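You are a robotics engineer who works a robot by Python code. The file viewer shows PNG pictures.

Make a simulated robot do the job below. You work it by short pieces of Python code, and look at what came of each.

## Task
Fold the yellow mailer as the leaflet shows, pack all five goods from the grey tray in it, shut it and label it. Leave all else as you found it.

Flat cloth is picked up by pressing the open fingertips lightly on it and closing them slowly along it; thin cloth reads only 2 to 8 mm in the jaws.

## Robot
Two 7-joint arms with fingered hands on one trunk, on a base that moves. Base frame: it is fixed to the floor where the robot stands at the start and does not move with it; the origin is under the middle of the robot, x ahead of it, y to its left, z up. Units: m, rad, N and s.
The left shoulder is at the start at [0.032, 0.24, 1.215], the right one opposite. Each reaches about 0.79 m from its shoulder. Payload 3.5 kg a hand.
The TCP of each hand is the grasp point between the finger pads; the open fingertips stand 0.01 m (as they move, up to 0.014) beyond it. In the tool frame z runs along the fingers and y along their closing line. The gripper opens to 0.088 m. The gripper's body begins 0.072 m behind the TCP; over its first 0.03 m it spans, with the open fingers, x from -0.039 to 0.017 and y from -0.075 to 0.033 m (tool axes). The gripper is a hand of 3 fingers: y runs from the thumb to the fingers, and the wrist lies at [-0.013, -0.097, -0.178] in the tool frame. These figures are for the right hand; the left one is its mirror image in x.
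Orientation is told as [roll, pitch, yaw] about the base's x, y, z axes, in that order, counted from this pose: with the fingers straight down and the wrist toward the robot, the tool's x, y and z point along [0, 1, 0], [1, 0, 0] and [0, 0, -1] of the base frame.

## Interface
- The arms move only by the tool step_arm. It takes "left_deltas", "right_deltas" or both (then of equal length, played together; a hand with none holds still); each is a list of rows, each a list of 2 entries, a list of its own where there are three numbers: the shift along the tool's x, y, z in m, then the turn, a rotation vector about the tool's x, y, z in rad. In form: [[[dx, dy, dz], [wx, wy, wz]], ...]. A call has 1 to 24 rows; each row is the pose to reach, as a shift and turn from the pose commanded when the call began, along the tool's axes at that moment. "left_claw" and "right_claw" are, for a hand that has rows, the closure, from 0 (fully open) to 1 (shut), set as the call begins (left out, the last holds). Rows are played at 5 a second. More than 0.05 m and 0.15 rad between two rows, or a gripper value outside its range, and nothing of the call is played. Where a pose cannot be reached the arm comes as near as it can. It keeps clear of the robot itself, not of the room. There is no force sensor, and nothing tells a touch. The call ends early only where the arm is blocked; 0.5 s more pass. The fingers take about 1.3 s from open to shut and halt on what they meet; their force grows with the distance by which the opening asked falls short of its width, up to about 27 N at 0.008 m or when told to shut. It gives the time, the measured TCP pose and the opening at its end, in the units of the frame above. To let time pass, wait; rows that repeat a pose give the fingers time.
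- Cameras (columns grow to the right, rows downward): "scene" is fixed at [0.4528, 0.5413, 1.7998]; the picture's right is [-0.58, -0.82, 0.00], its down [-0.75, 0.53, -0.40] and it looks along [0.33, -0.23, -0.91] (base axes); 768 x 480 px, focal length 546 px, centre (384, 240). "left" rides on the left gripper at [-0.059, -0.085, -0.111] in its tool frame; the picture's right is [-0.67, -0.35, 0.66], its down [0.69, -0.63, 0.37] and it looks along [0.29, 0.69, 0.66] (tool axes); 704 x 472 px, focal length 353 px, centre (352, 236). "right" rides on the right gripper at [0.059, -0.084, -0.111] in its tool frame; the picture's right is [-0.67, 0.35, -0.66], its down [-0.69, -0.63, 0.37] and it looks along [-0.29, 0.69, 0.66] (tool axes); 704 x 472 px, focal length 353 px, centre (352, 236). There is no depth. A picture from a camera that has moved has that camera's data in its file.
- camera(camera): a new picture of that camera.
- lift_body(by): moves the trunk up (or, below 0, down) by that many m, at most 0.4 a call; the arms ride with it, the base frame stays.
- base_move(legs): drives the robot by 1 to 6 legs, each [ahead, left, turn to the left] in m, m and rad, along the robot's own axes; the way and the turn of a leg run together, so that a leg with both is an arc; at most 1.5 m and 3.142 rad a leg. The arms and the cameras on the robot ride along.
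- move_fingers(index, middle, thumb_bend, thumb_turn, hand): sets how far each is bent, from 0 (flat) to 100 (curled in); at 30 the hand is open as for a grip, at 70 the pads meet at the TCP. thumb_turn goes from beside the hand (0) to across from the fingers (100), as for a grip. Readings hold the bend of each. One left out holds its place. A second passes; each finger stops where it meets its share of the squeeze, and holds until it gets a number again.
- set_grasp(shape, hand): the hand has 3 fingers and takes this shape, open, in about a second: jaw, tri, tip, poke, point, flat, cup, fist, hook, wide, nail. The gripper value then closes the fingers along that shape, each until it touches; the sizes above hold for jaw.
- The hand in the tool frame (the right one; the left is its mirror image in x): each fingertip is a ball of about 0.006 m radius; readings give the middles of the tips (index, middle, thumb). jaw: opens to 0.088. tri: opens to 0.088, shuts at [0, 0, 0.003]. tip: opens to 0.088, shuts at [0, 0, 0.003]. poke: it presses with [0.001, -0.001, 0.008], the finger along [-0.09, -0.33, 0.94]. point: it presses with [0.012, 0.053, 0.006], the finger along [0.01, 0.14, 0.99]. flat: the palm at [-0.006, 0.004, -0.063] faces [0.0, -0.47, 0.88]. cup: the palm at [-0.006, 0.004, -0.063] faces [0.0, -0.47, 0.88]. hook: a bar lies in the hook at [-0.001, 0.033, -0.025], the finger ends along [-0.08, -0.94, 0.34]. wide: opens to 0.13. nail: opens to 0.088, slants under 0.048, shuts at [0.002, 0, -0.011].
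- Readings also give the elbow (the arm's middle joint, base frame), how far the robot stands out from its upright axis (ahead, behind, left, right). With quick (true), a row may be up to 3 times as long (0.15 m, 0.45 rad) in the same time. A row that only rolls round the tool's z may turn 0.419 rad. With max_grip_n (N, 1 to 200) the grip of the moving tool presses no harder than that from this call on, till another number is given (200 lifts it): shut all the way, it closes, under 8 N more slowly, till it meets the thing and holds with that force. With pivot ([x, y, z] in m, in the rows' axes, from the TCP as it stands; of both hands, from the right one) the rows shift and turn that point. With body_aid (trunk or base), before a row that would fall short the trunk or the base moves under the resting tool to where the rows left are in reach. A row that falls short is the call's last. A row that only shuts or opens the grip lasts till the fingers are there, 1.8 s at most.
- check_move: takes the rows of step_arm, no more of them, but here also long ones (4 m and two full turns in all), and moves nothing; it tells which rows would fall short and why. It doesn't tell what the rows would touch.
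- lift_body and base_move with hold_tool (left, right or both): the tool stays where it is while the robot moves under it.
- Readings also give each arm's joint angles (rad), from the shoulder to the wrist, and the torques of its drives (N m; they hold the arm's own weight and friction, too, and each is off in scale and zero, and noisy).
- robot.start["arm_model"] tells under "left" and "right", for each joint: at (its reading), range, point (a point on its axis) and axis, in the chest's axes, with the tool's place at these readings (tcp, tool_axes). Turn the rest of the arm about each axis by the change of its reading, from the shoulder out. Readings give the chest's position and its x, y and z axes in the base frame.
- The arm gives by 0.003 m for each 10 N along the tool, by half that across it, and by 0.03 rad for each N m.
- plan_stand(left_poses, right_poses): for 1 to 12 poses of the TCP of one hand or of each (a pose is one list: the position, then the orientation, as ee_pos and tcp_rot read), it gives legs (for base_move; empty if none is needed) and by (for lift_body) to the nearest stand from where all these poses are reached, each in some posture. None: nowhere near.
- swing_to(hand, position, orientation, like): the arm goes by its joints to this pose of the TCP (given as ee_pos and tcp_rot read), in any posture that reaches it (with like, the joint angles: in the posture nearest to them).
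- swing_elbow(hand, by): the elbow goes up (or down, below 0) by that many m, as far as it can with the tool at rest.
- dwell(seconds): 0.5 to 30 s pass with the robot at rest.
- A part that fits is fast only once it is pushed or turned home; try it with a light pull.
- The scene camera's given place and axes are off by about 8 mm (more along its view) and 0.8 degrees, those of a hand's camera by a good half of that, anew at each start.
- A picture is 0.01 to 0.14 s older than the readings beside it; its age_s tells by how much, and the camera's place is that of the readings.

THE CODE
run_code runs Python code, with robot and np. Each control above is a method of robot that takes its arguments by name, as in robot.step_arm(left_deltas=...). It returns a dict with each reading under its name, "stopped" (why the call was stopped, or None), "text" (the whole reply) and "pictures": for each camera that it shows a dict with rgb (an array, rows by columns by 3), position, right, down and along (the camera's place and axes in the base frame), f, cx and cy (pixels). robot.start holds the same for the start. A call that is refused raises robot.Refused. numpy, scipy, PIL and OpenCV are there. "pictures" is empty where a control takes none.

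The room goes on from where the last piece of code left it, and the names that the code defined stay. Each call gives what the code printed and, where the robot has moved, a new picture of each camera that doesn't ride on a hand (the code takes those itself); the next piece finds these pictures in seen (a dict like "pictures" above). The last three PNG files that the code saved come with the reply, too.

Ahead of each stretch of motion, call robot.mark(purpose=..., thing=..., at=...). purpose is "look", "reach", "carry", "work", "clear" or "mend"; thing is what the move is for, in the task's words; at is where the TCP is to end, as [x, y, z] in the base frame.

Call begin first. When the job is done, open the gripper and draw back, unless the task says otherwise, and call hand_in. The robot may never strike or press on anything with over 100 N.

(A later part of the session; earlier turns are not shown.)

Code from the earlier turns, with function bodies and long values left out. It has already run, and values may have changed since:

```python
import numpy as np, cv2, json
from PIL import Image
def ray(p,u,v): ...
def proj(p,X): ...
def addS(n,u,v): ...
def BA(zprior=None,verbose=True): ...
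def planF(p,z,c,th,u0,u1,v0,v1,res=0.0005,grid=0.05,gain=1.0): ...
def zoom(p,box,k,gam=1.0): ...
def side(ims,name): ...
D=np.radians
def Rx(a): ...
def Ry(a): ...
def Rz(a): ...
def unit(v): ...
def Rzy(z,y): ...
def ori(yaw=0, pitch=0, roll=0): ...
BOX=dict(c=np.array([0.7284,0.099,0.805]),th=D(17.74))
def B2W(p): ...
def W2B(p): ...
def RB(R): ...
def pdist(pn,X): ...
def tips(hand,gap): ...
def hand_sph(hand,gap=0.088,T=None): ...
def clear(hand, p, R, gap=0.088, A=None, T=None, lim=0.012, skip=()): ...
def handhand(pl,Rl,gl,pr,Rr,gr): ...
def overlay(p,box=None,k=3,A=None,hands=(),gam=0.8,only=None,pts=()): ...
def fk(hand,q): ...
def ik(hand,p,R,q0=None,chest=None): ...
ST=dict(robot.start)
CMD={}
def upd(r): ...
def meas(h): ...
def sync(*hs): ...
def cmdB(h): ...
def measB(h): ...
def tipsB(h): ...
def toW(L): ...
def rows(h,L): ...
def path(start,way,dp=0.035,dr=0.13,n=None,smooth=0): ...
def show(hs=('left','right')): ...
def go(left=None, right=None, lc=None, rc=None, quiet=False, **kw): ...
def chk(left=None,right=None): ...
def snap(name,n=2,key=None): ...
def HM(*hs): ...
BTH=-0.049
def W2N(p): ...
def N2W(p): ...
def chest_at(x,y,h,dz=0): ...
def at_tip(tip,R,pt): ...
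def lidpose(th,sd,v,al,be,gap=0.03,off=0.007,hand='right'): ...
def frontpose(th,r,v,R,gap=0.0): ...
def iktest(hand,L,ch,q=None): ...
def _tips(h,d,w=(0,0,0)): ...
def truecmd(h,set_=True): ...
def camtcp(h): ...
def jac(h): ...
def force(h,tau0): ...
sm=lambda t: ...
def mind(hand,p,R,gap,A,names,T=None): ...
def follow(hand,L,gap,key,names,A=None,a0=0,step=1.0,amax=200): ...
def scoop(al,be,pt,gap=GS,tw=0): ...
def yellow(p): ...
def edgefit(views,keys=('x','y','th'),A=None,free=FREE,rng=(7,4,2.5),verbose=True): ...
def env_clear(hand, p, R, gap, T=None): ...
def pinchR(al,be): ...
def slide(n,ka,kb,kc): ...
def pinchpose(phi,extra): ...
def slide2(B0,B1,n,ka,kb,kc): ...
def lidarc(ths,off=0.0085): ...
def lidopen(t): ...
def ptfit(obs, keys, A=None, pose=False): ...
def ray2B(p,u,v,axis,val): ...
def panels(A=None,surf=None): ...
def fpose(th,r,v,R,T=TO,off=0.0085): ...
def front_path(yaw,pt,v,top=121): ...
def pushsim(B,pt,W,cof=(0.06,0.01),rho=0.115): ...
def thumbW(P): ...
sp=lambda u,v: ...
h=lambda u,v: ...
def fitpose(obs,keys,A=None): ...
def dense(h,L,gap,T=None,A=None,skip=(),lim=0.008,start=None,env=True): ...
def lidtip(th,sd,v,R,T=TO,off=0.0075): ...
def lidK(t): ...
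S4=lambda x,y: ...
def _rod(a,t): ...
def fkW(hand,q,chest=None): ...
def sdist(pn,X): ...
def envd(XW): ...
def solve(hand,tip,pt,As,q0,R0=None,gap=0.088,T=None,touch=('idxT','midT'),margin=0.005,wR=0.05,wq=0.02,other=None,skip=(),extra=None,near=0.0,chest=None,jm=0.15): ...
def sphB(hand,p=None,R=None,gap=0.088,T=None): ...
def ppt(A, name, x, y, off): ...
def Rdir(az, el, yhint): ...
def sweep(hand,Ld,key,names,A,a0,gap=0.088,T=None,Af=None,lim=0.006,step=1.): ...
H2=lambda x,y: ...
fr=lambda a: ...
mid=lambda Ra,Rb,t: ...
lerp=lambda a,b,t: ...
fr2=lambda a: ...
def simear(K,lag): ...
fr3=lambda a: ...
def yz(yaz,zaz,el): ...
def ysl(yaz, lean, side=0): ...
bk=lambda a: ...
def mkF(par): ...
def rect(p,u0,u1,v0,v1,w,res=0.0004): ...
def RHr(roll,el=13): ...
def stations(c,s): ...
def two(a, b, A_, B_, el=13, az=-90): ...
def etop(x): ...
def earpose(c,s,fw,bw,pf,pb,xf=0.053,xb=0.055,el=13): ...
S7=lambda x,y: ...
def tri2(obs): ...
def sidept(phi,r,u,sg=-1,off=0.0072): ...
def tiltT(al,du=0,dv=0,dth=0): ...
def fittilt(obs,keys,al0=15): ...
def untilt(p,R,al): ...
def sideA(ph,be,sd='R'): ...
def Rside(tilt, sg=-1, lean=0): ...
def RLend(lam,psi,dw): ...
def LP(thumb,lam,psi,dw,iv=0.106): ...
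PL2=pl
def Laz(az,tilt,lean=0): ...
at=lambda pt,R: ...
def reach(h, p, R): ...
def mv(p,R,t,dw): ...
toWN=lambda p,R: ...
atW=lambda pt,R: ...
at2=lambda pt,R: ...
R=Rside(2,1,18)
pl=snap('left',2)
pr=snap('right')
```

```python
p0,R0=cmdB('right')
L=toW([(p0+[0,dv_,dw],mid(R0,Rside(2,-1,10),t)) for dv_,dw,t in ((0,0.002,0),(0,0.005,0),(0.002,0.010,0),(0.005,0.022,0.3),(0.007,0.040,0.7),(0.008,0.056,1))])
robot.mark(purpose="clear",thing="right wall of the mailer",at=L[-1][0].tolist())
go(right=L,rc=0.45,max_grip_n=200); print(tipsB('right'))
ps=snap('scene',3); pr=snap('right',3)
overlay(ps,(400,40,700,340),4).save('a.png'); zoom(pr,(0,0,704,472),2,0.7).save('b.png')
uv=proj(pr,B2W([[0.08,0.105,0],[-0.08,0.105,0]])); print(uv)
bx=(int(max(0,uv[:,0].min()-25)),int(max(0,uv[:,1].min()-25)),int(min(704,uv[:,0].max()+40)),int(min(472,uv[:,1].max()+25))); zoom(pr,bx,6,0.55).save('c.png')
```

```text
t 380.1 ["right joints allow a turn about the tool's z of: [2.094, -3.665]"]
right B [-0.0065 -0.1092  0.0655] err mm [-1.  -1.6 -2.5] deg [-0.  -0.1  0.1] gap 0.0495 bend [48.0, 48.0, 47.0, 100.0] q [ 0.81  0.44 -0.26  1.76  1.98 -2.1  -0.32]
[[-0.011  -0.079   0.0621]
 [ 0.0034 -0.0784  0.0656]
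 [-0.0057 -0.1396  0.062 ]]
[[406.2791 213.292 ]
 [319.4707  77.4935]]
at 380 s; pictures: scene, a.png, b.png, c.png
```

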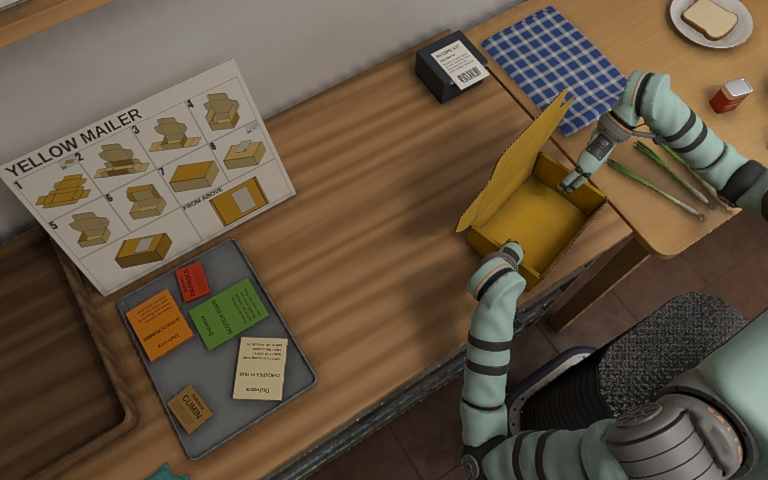

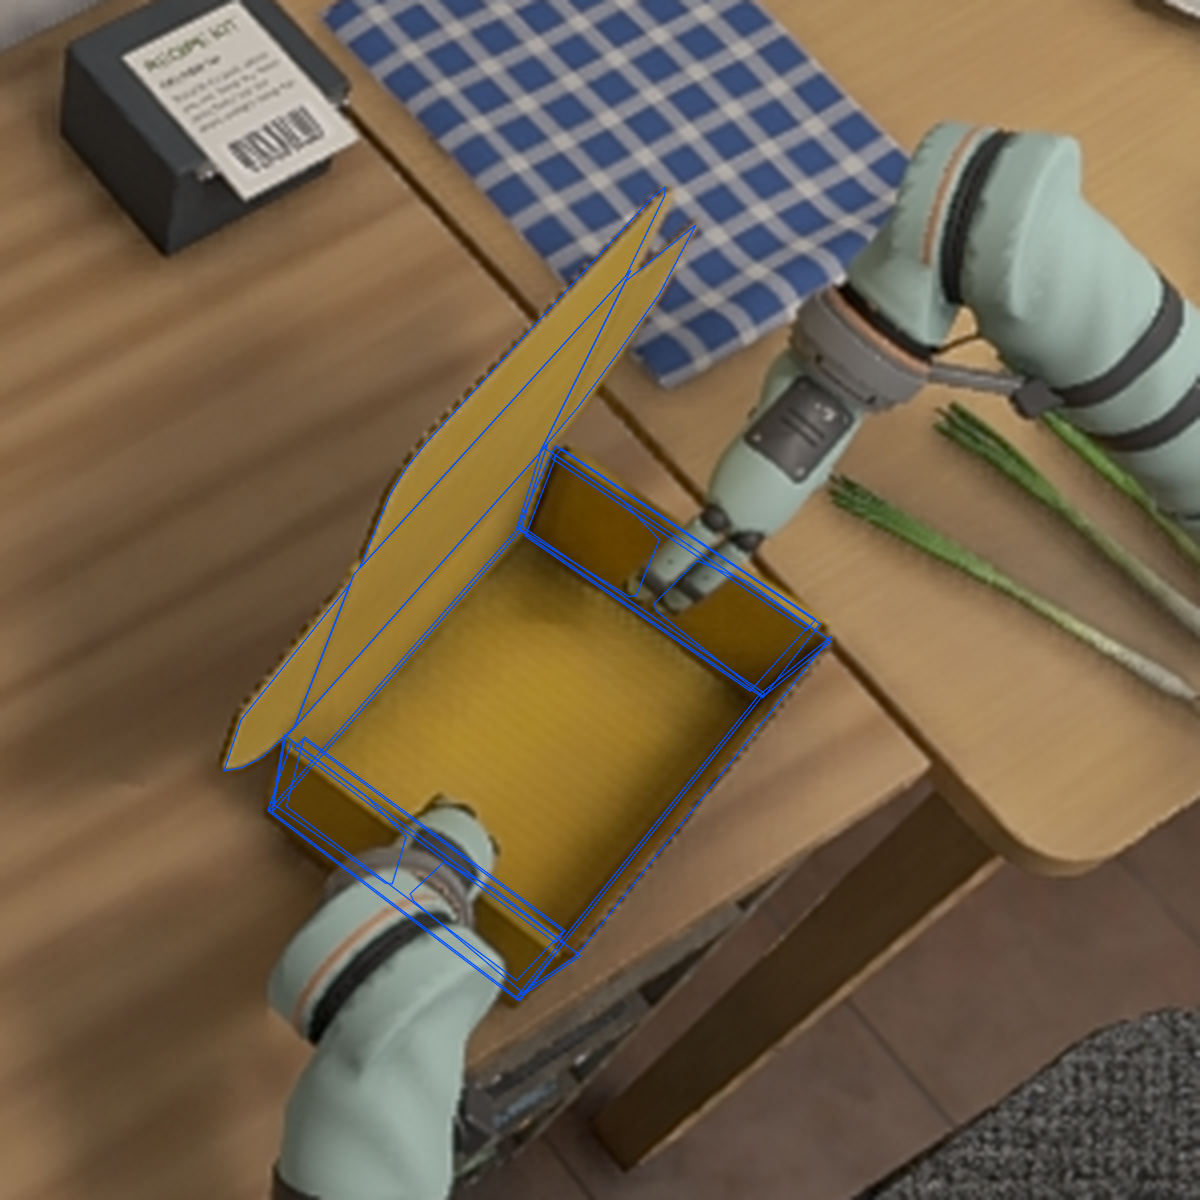

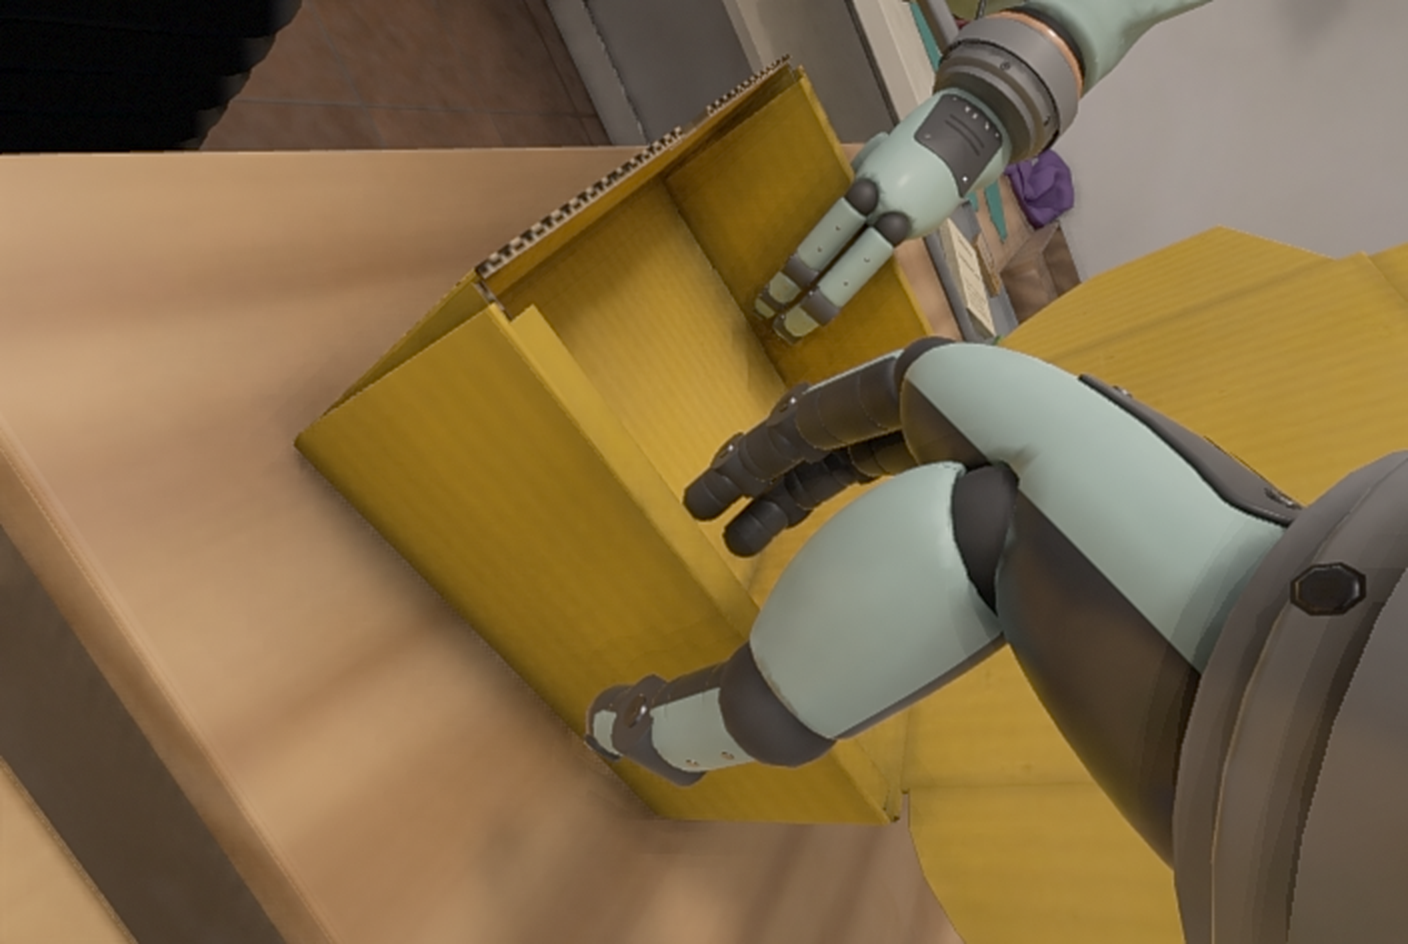

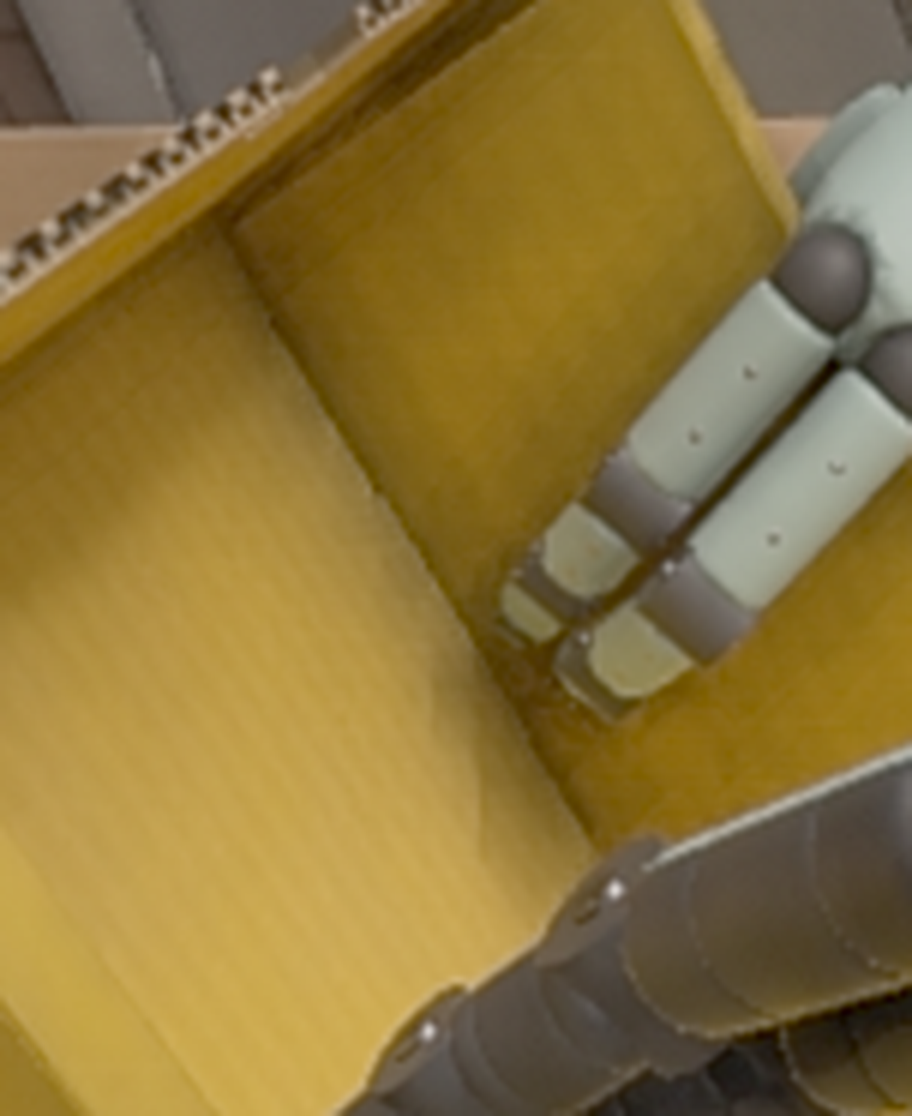

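```python
ps=snap('scene',8)
zoom(ps,(110,225,330,470),5,0.8).save('a.png'); zoom(PL2,(0,115,210,245),7,0.8).save('b.png')
im=Image.new('RGB',(1408,944+480)); im.paste(zoom(snap('right'),(0,0,704,472),2,0.5),(0,0)); im.paste(Image.fromarray(np.uint8(robot.start['pictures']['scene']['rgb'])),(0,944)); im.save('c.png')
print(fkW('left',ST['left_joint angles'])[2][1],fkW('right',ST['right_joint angles'])[2][1]); print({k:v for k,v in ST.items() if not k.startswith(('left','right','arm_model','pictures','text'))})
```

```text
[0.2785 0.2602 1.1079] [ 0.2722 -0.2183  1.111 ]
{'stopped': None, 'time_s': 380.1, 'trunk travel left (down, up)': [-0.192, 0.263], 'robot x, y, heading': [0.2003, 0.0215, -0.028], 'stands out': [0.543, 0.249, 0.442, 0.399], 'chest position': [0.2263, 0.0219, 1.1137], 'chest axes': [[0.9829, -0.0286, -0.1822], [0.029, 0.9996, -0.0001], [0.1821, -0.0052, 0.9833]], 'taken': ''}
at 380 s; pictures: a.png, b.png, c.png
```

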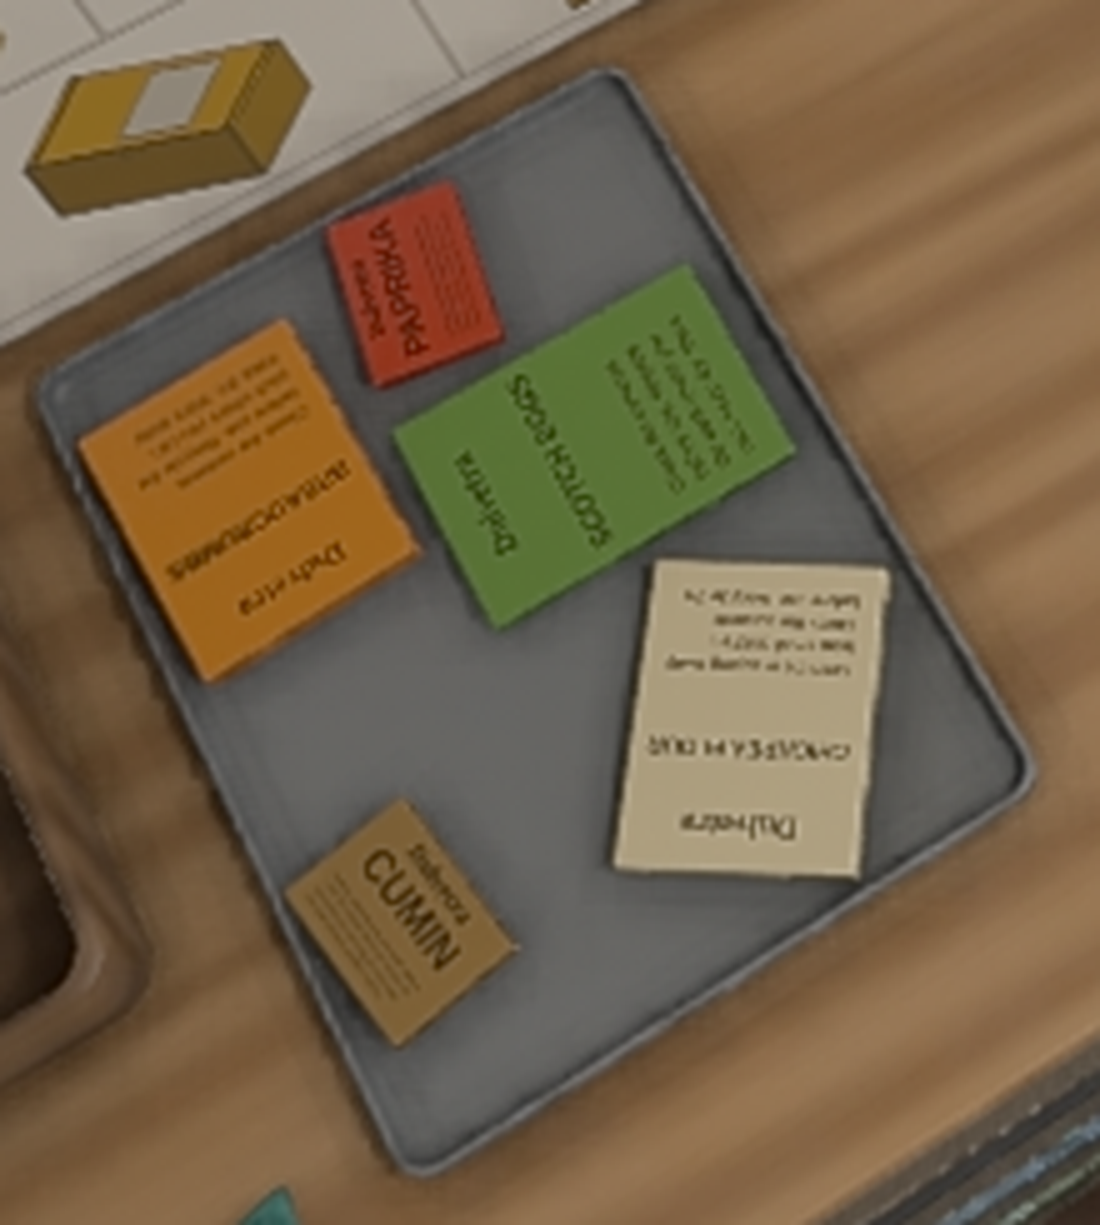

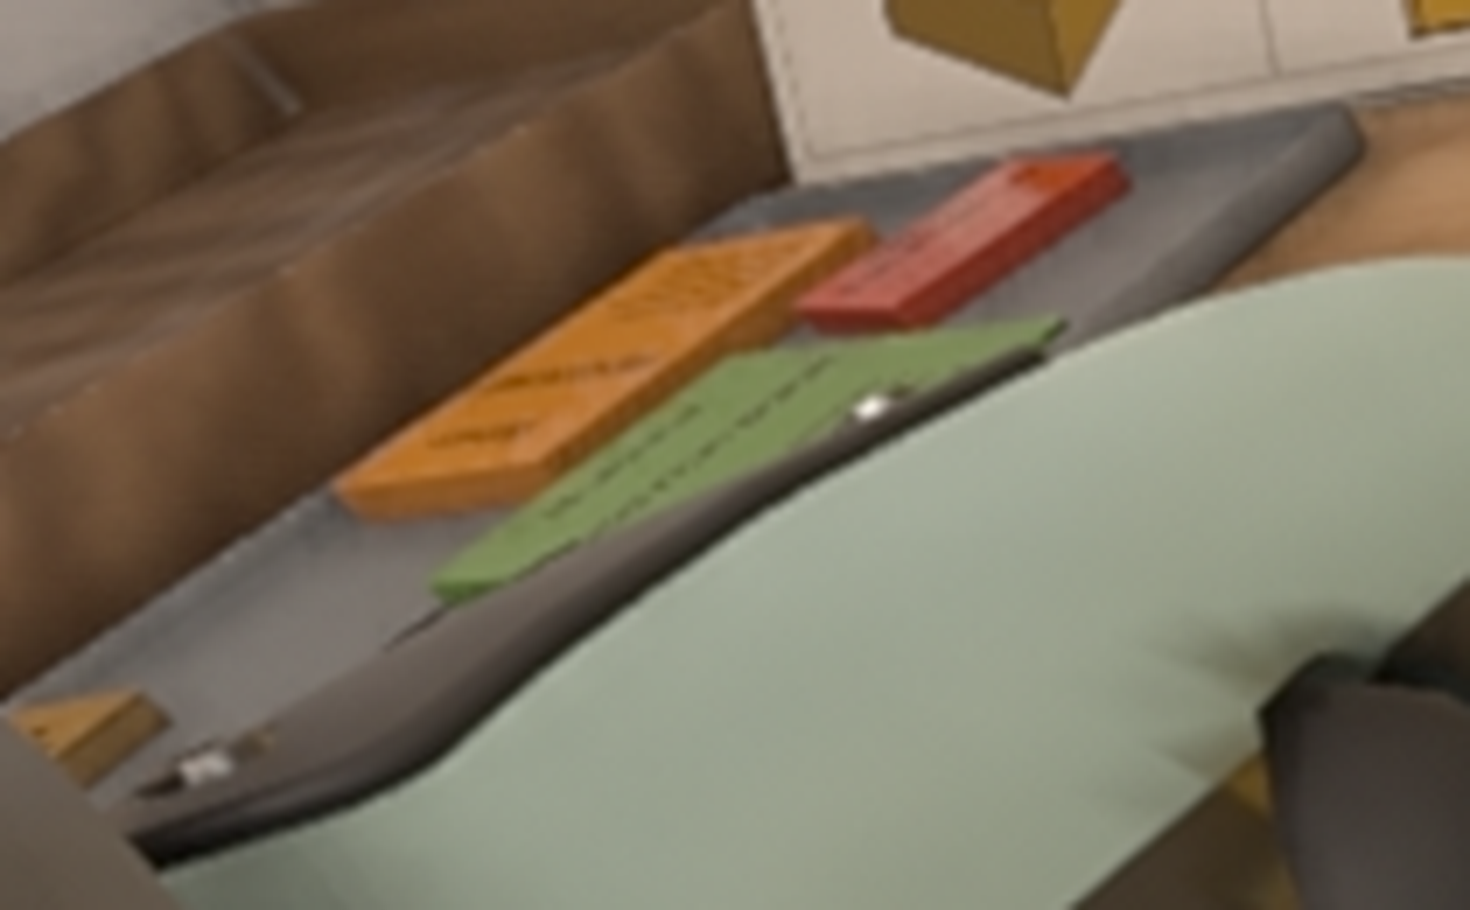

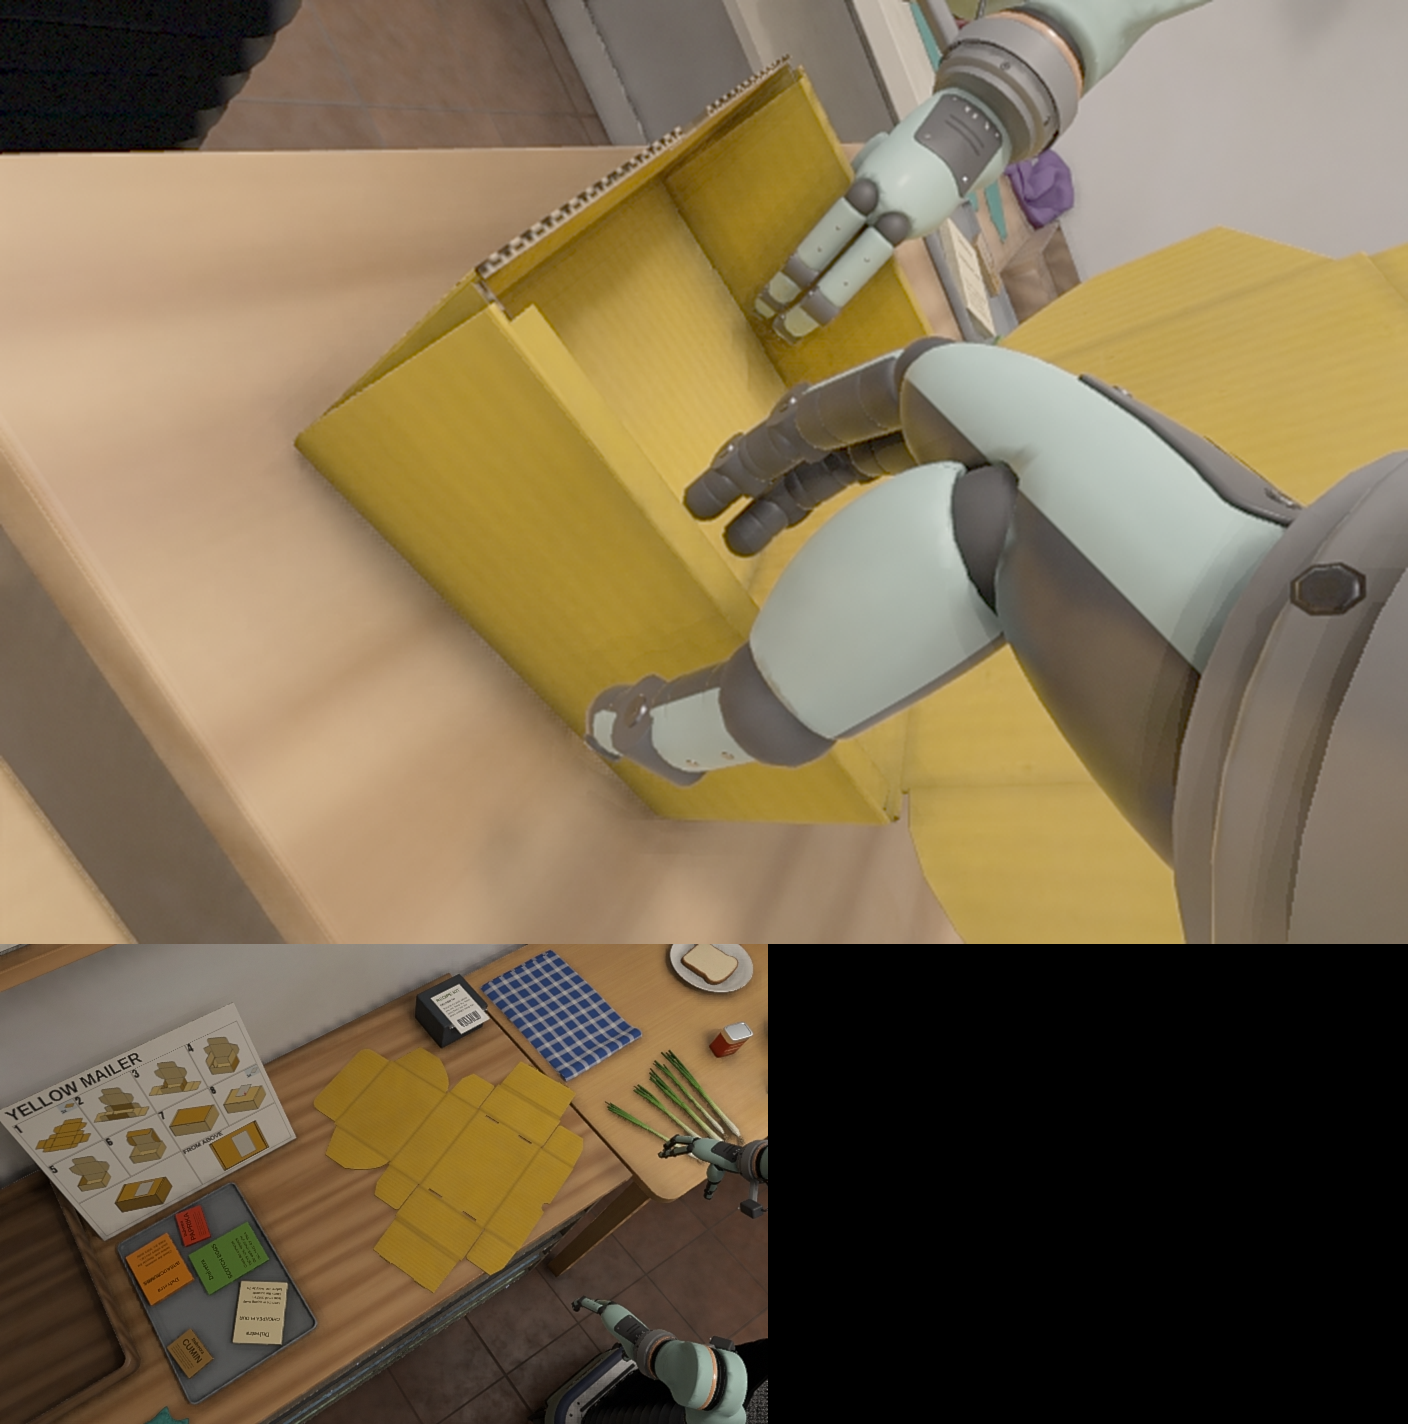

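```python
S5=lambda x,y:(110+x/5,225+y/5); P7=lambda x,y:(x/7,115+y/7)
def tri_(obs):
    A_=np.zeros((3,3)); b=np.zeros(3)
    for p,uv in obs:
        o,d=ray(p,*uv); d=unit(d); M=np.eye(3)-np.outer(d,d); A_+=M; b+=M@o
    X=np.linalg.solve(A_,b); return X,[np.round(proj(p,X)-uv,1).tolist() for p,uv in obs]
def onz(p,uv,z): o,d=ray(p,*uv); return o+d*(z-o[2])/d[2]
for nm,a,b in (('or BR',(288,319),(862,218)),('or BL',(78,440),(668,252)),('or FL',(210,683),(336,488)),('or FR',(421,549),(540,466)),('red BR',(454,181),(1114,152)),('red BL',(326,225),(1010,158)),('red FL',(374,387),(795,308)),('red FR',(503,340),(895,305)),('gr BR',(689,265),(1060,317)),('gr BL',(392,430),(735,356)),('gr FL',(497,630),(430,582)),('cum B',(403,799),(12,712)),('cum R',(519,947),(137,690)),('tray BR',(612,68),(1340,105))):
    print(nm,*tri_([(ps,S5(*a)),(PL2,P7(*b))]))
for nm,t,b in (('or FR',(540,466),(562,502)),('red BR',(1114,152),(1132,182)),('red FR',(895,305),(912,330)),('cum R',(137,690),(172,722)),('or FL',(336,488),(360,520))):
    X={'or FR':tri_([(ps,S5(421,549)),(PL2,P7(540,466))])[0],'red BR':tri_([(ps,S5(454,181)),(PL2,P7(1114,152))])[0],'red FR':tri_([(ps,S5(503,340)),(PL2,P7(895,305))])[0],'cum R':tri_([(ps,S5(519,947)),(PL2,P7(137,690))])[0],'or FL':tri_([(ps,S5(210,683)),(PL2,P7(336,488))])[0]}[nm]
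    d=np.linalg.norm(proj(PL2,X-[0,0,0.01])-proj(PL2,X)); print(nm,'height',np.linalg.norm(np.array(P7(*b))-P7(*t))/d*0.01)
```

```text
or BR [0.9683 0.6836 0.8161] [[-0.1, -0.9], [-0.6, 0.8]]
or BL [0.9715 0.7695 0.8155] [[-0.1, -1.1], [-0.7, 0.8]]
or FL [0.8611 0.7696 0.8143] [[-0.4, -1.7], [-1.3, 1.5]]
or FR [0.86   0.6844 0.8139] [[-0.2, -1.2], [-1.0, 1.1]]
red BR [0.9833 0.6048 0.8146] [[-0.0, -1.2], [-0.8, 1.1]]
red BL [0.9952 0.6544 0.8145] [[-0.0, -0.8], [-0.5, 0.7]]
red FL [0.9272 0.6696 0.8123] [[-0.1, -1.3], [-0.9, 1.1]]
red FR [0.9159 0.6202 0.813 ] [[-0.2, -1.8], [-1.3, 1.6]]
gr BR [0.8999 0.5477 0.8121] [[-0.1, -1.0], [-0.8, 1.0]]
gr BL [0.9083 0.6722 0.8111] [[-0.2, -1.1], [-0.8, 1.0]]
gr FL [0.8188 0.6762 0.8103] [[-0.4, -1.6], [-1.4, 1.6]]
cum B [0.7715 0.7317 0.8249] [[0.8, 2.8], [2.6, -2.7]]
cum R [0.7446 0.7148 0.8136] [[-4.7, -18.9], [-19.4, 17.8]]
tray BR [0.9891 0.531  0.814 ] [[0.0, -0.7], [-0.5, 0.7]]
or FR height 0.008813594351583623
red BR height 0.008167700481031919
red FR height 0.006620686059515914
cum R height 0.00849060392666386
or FL height 0.008601110303144414
at 380 s; pictures: none, as the robot has not moved
```

```python
GOODS={'green':[(689,265),(392,430),(497,630),(795,451)],'orange':[(288,319),(78,440),(210,683),(421,549)],'red':[(454,181),(326,225),(374,387),(503,340)],'cream':[(889,568),(654,559),(613,866),(860,877)],'cumin':[(403,799),(286,886),(399,1046),(519,947)]}
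GZ={'green':0.811,'orange':0.8145,'red':0.8135,'cream':0.814,'cumin':0.814}; GW={}
for k,v in GOODS.items():
    P=np.array([onz(ps,S5(*x),GZ[k]) for x in v]); GW[k]=P; e=np.roll(P,-1,0)-P
    print(k,np.round(P.mean(0),4),'sides',np.round(np.linalg.norm(e,axis=1),4),'az',np.round(np.degrees(np.arctan2(e[:,1],e[:,0])),1))
TRAY=np.array([onz(ps,S5(*x),0.814) for x in ((615,62),(30,375),(405,1182),(1045,785))]); print(TRAY)
pl0,Rl0=cmdB('left'); pr0,Rr0=cmdB('right'); dth=D(-14.9); sh=Rz(-BOX['th'])@[0.018,-0.02,0]
def mvl(t,dw): return Rz(dth*t)@pl0+sh*t+[0,0,dw],Rz(dth*t)@Rl0
LLm=[mvl(t,dw) for t,dw in ((0,0.004),(0,0.009),(0.03,0.0105),(0.12,0.0105),(0.28,0.0105),(0.48,0.0105),(0.68,0.0105),(0.86,0.0105),(0.97,0.0105),(1.02,0.0105))]
Rrest=Rz(D(-35))@Rside(5,-1,10)
LRm=path((pr0,Rr0),[(pr0+[-0.005,-0.003,0.04],Rr0),(pr0+[-0.035,-0.06,0.065],mid(Rr0,Rrest,0.4)),(np.array([-0.07,-0.23,0.13]),Rrest)],0.028,0.12); print(len(LRm))
for i,(p,R) in enumerate(LRm):
    t=[0,0,.03,.12,.28,.48,.68,.86,.97,1][i]; print(clear('right',Rz(-dth*t)@(p-sh*t),Rz(-dth*t)@R,0.05,lim=0.02),round(reach('right',p,R),3))
print(chk(left=toW(LLm),right=toW(LRm))[:60])
```

```text
green [0.8576 0.613  0.811 ] sides [0.1247 0.0907 0.1238 0.0883] az [ 86.5 177.5 -92.4  -3.1]
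orange [0.9131 0.7276 0.8145] sides [0.0859 0.1121 0.0853 0.1099] az [  88.3 -180.   -90.3   -0.3]
red [0.953  0.6383 0.8135] sides [0.0508 0.0716 0.0502 0.071 ] az [  75.7  167.8 -103.7  -12.7]
cream [0.7332 0.6156 0.814 ] sides [0.0872 0.1101 0.0877 0.1105] az [  52.2  142.9 -128.1  -36.9]
cumin [0.7438 0.7523 0.814 ] sides [0.0476 0.0714 0.0495 0.0696] az [  93.5 -173.9  -84.3    7.7]
[[0.9894 0.5295 0.814 ]
 [1.0044 0.7745 0.814 ]
 [0.6662 0.7913 0.814 ]
 [0.6509 0.5439 0.814 ]]
7
{} 0.416
{} 0.404
{} 0.386
{} 0.371
{} 0.356
{} 0.343
{} 0.331
every row is in reach
left fingertips at the last pose, as n
at 380 s; pictures: scene
```

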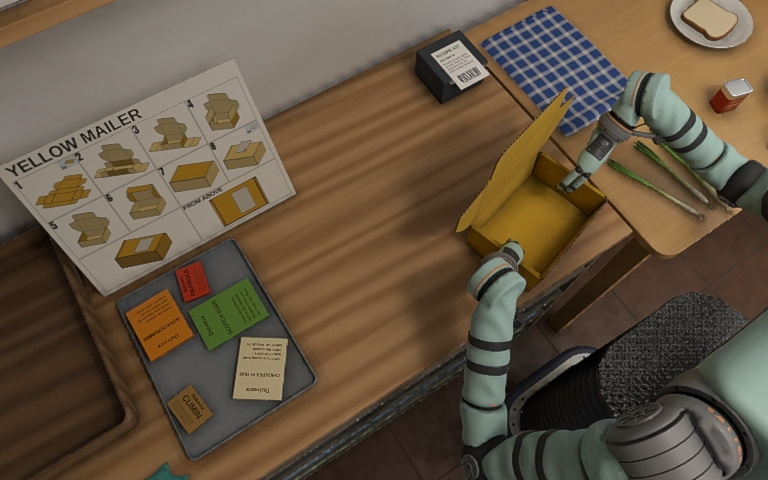

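```python
robot.mark(purpose="carry",thing="yellow mailer",at=[0.76,0.40,0.823])
go(left=toW(LLm),right=toW(LRm),lc=1.0,max_grip_n=20)
BOX['c']=B2W(sh); BOX['th']+=dth
x0,y0,h0=ST['robot x, y, heading']; d=Rz(-h0)@[0.28-x0,0.30-y0,0]; print(d)
r=upd(robot.base_move(legs=[[float(d[0]),float(d[1]),float(BTH-h0)]])); print(r['stopped'],ST['robot x, y, heading'],ST['time_s'])
x1,y1,h1=ST['robot x, y, heading']
rel=lambda p:np.array([x1,y1,0])+Rz(h1-h0)@(p-[x0,y0,0])
BOX['c']=rel(BOX['c']); BOX['th']+=h1-h0
for h_ in ('left','right'): CMD[h_]=(rel(CMD[h_][0]),Rz(h1-h0)@CMD[h_][1])
show(); ps=snap('scene',3); SC=(290,110,530,350); overlay(ps,SC,5).save('a.png'); overlay(snap('right'),None,2).save('b.png')
```

```text
t 383.1 ["left joints allow a turn about the tool's z of: [3.84, -1.571]", "right joints allow a turn about the tool's z of: [1.571, -4.189]"]
left B [0.0505 0.0883 0.0194] err mm [ 0.5 -0.3 -0.1] deg [-0.3  0.2 -0.1] gap 0.0121 bend [62.0, 61.0, 74.0, 100.0] q [ 0.58  0.51 -0.26  1.92  1.6  -1.74 -0.44]
right B [-0.0699 -0.2313  0.1283] err mm [ 0.4 -1.3 -1.7] deg [0.2 0.1 0.1] gap 0.0495 bend [48.0, 48.0, 47.0, 100.0] q [ 0.55  0.76  0.08  2.15  1.96 -1.98  0.12]
[0.0719 0.2806 0.    ]
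None [0.2855, 0.2954, -0.05] 385.5
left B [0.006  0.1221 0.0193] err mm [-0.8  4.1 -0.2] deg [-0.   0.2  0.1] gap 0.0121 bend [62.0, 62.0, 73.0, 100.0] q [ 0.59  0.51 -0.26  1.92  1.6  -1.74 -0.44]
right B [-0.0286 -0.2174  0.1285] err mm [-1.4  3.5 -1.5] deg [-0.2 -0.   0. ] gap 0.0495 bend [48.0, 48.0, 47.0, 100.0] q [ 0.55  0.76  0.08  2.15  1.96 -1.98  0.12]
at 386 s; pictures: scene, a.png, b.png
```

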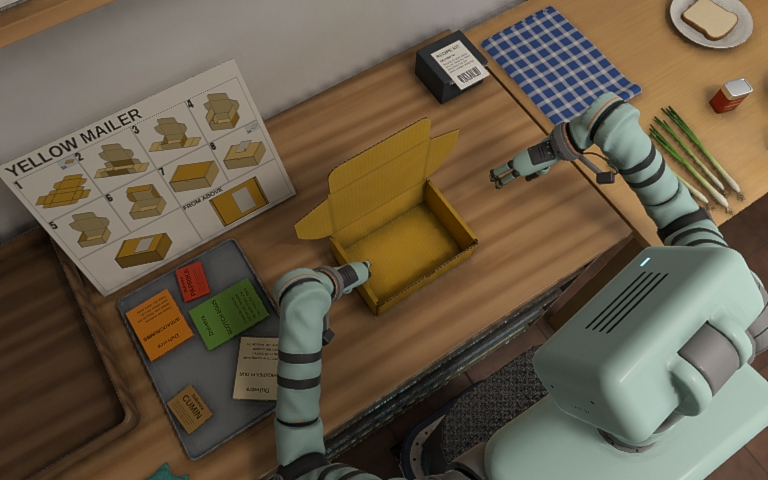

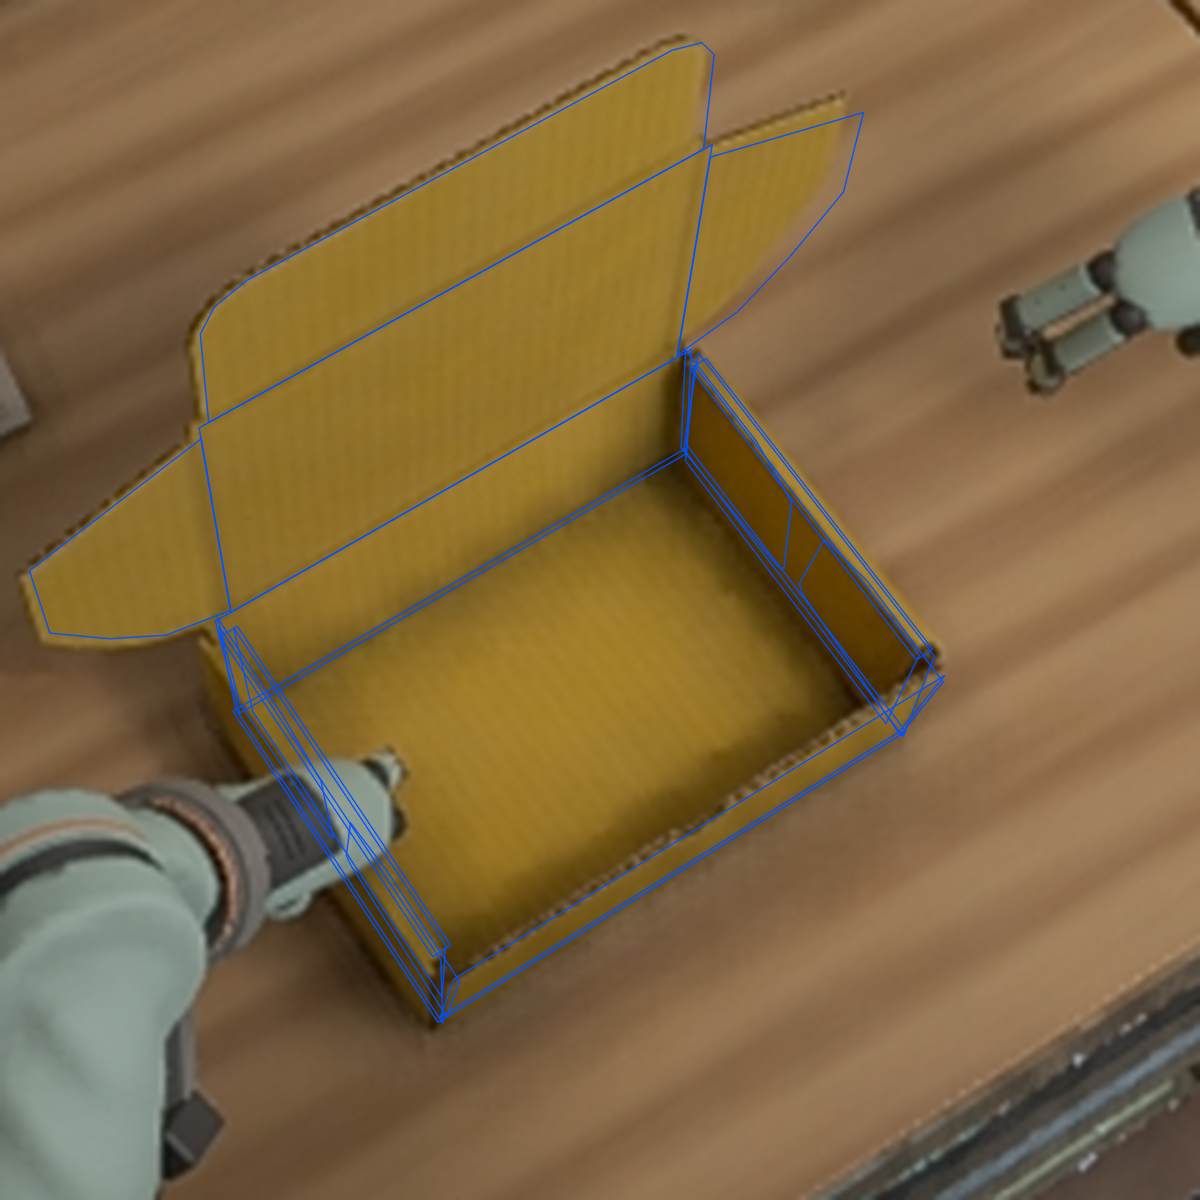

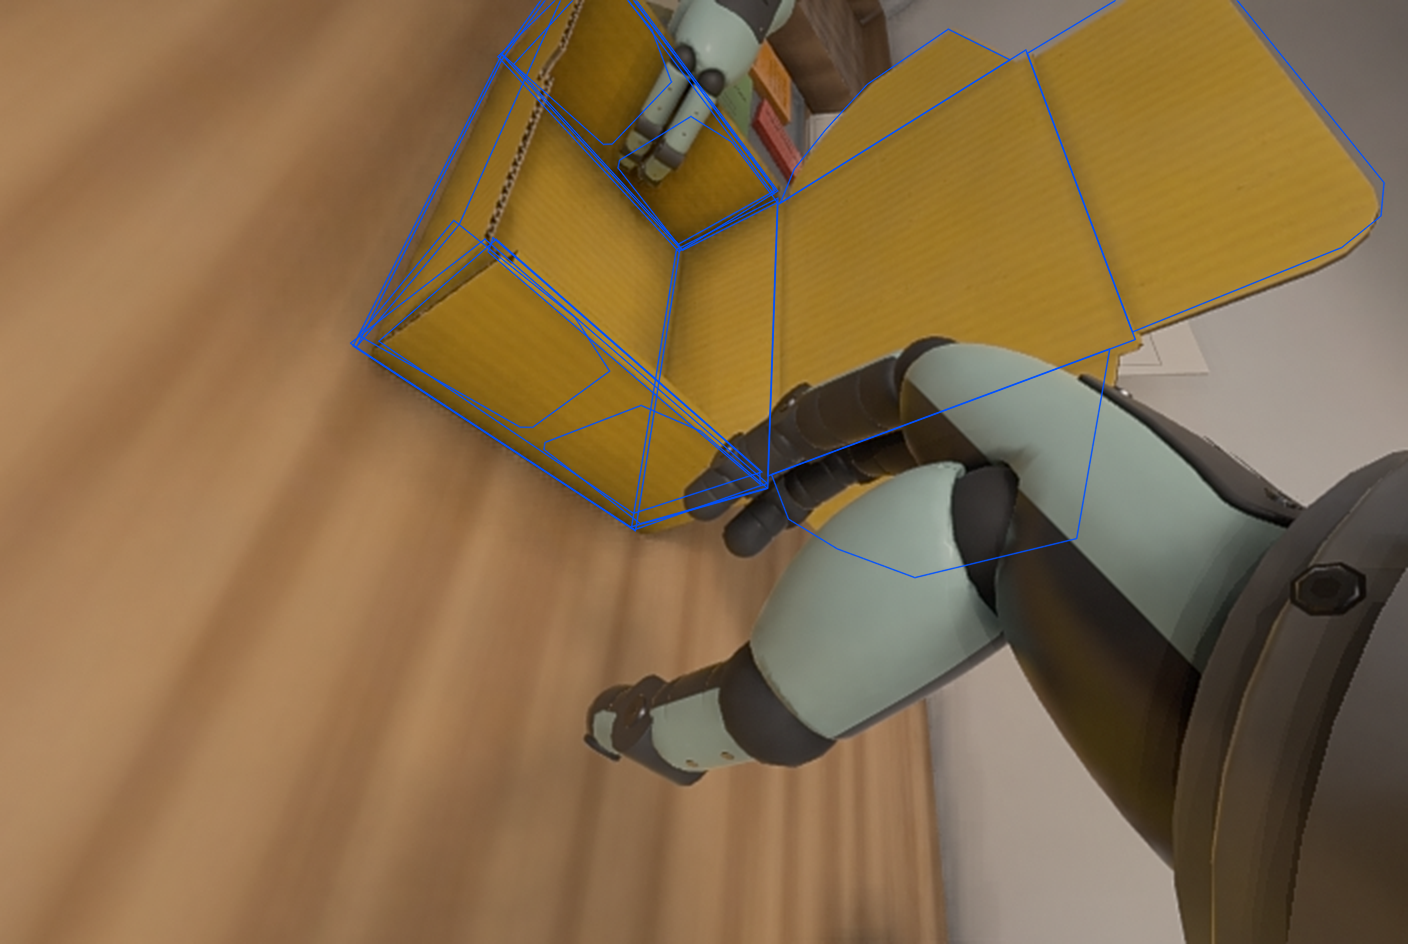

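```python
for h_ in ('left','right'): CMD[h_]=(CMD[h_][0]+[-0.001,0.0038,0],CMD[h_][1])
BOX['c']=BOX['c']+[-0.001,0.0038,0]
p0,R0=cmdB('left')
L=toW([(p0+[du,dv_,dw],mid(R0,Laz(-80,2,-8),t)) for du,dv_,dw,t in ((0,0,0,0),(0,0,0.001,0),(0,-0.003,0.006,0),(-0.003,-0.006,0.022,0.2),(-0.007,-0.007,0.042,0.5),(-0.010,-0.007,0.058,0.8))])
print(np.round(R0,2),np.round(Laz(-80,2,-8),2),np.round(Laz(-80,2,8),2))
```

```text
[[ 0.95 -0.02  0.31]
 [-0.   -1.   -0.04]
 [ 0.31  0.03 -0.95]] [[ 0.98  0.17 -0.13]
 [ 0.17 -0.98 -0.06]
 [-0.14  0.03 -0.99]] [[ 0.97  0.17  0.14]
 [ 0.18 -0.98 -0.01]
 [ 0.14  0.03 -0.99]]
at 386 s; pictures: none, as the robot has not moved
```

```python
L=toW([(p0+[du,dv_,dw],mid(R0,Laz(-82,2,8),t)) for du,dv_,dw,t in ((0,0,0,0),(0,0,0.001,0),(0,-0.003,0.006,0),(-0.003,-0.006,0.022,0.2),(-0.007,-0.007,0.042,0.5),(-0.010,-0.007,0.058,0.8))])
robot.mark(purpose="clear",thing="left wall of the mailer",at=L[-1][0].tolist())
go(left=L,lc=1-0.06/0.13,max_grip_n=200)
ps=snap('scene',3); pr=snap('right',3); pl=snap('left',3)
overlay(ps,SC,5).save('a.png'); zoom(pr,(230,0,430,160),6,0.6).save('b.png'); overlay(pl,None,2,gam=0.7,only=('sL','front','back','base')).save('c.png')
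```

```text
t 388.4 ["left joints allow a turn about the tool's z of: [4.189, -2.269]"]
left B [-0.0034  0.1123  0.0799] err mm [-0.3  1.3  2.4] deg [0.2 0.  0.1] gap 0.0603 bend [42.0, 43.0, 43.0, 99.0] q [ 0.74  0.61 -0.3   1.99  1.76 -1.84 -0.04]
at 388 s; pictures: scene, a.png, b.png, c.png
```

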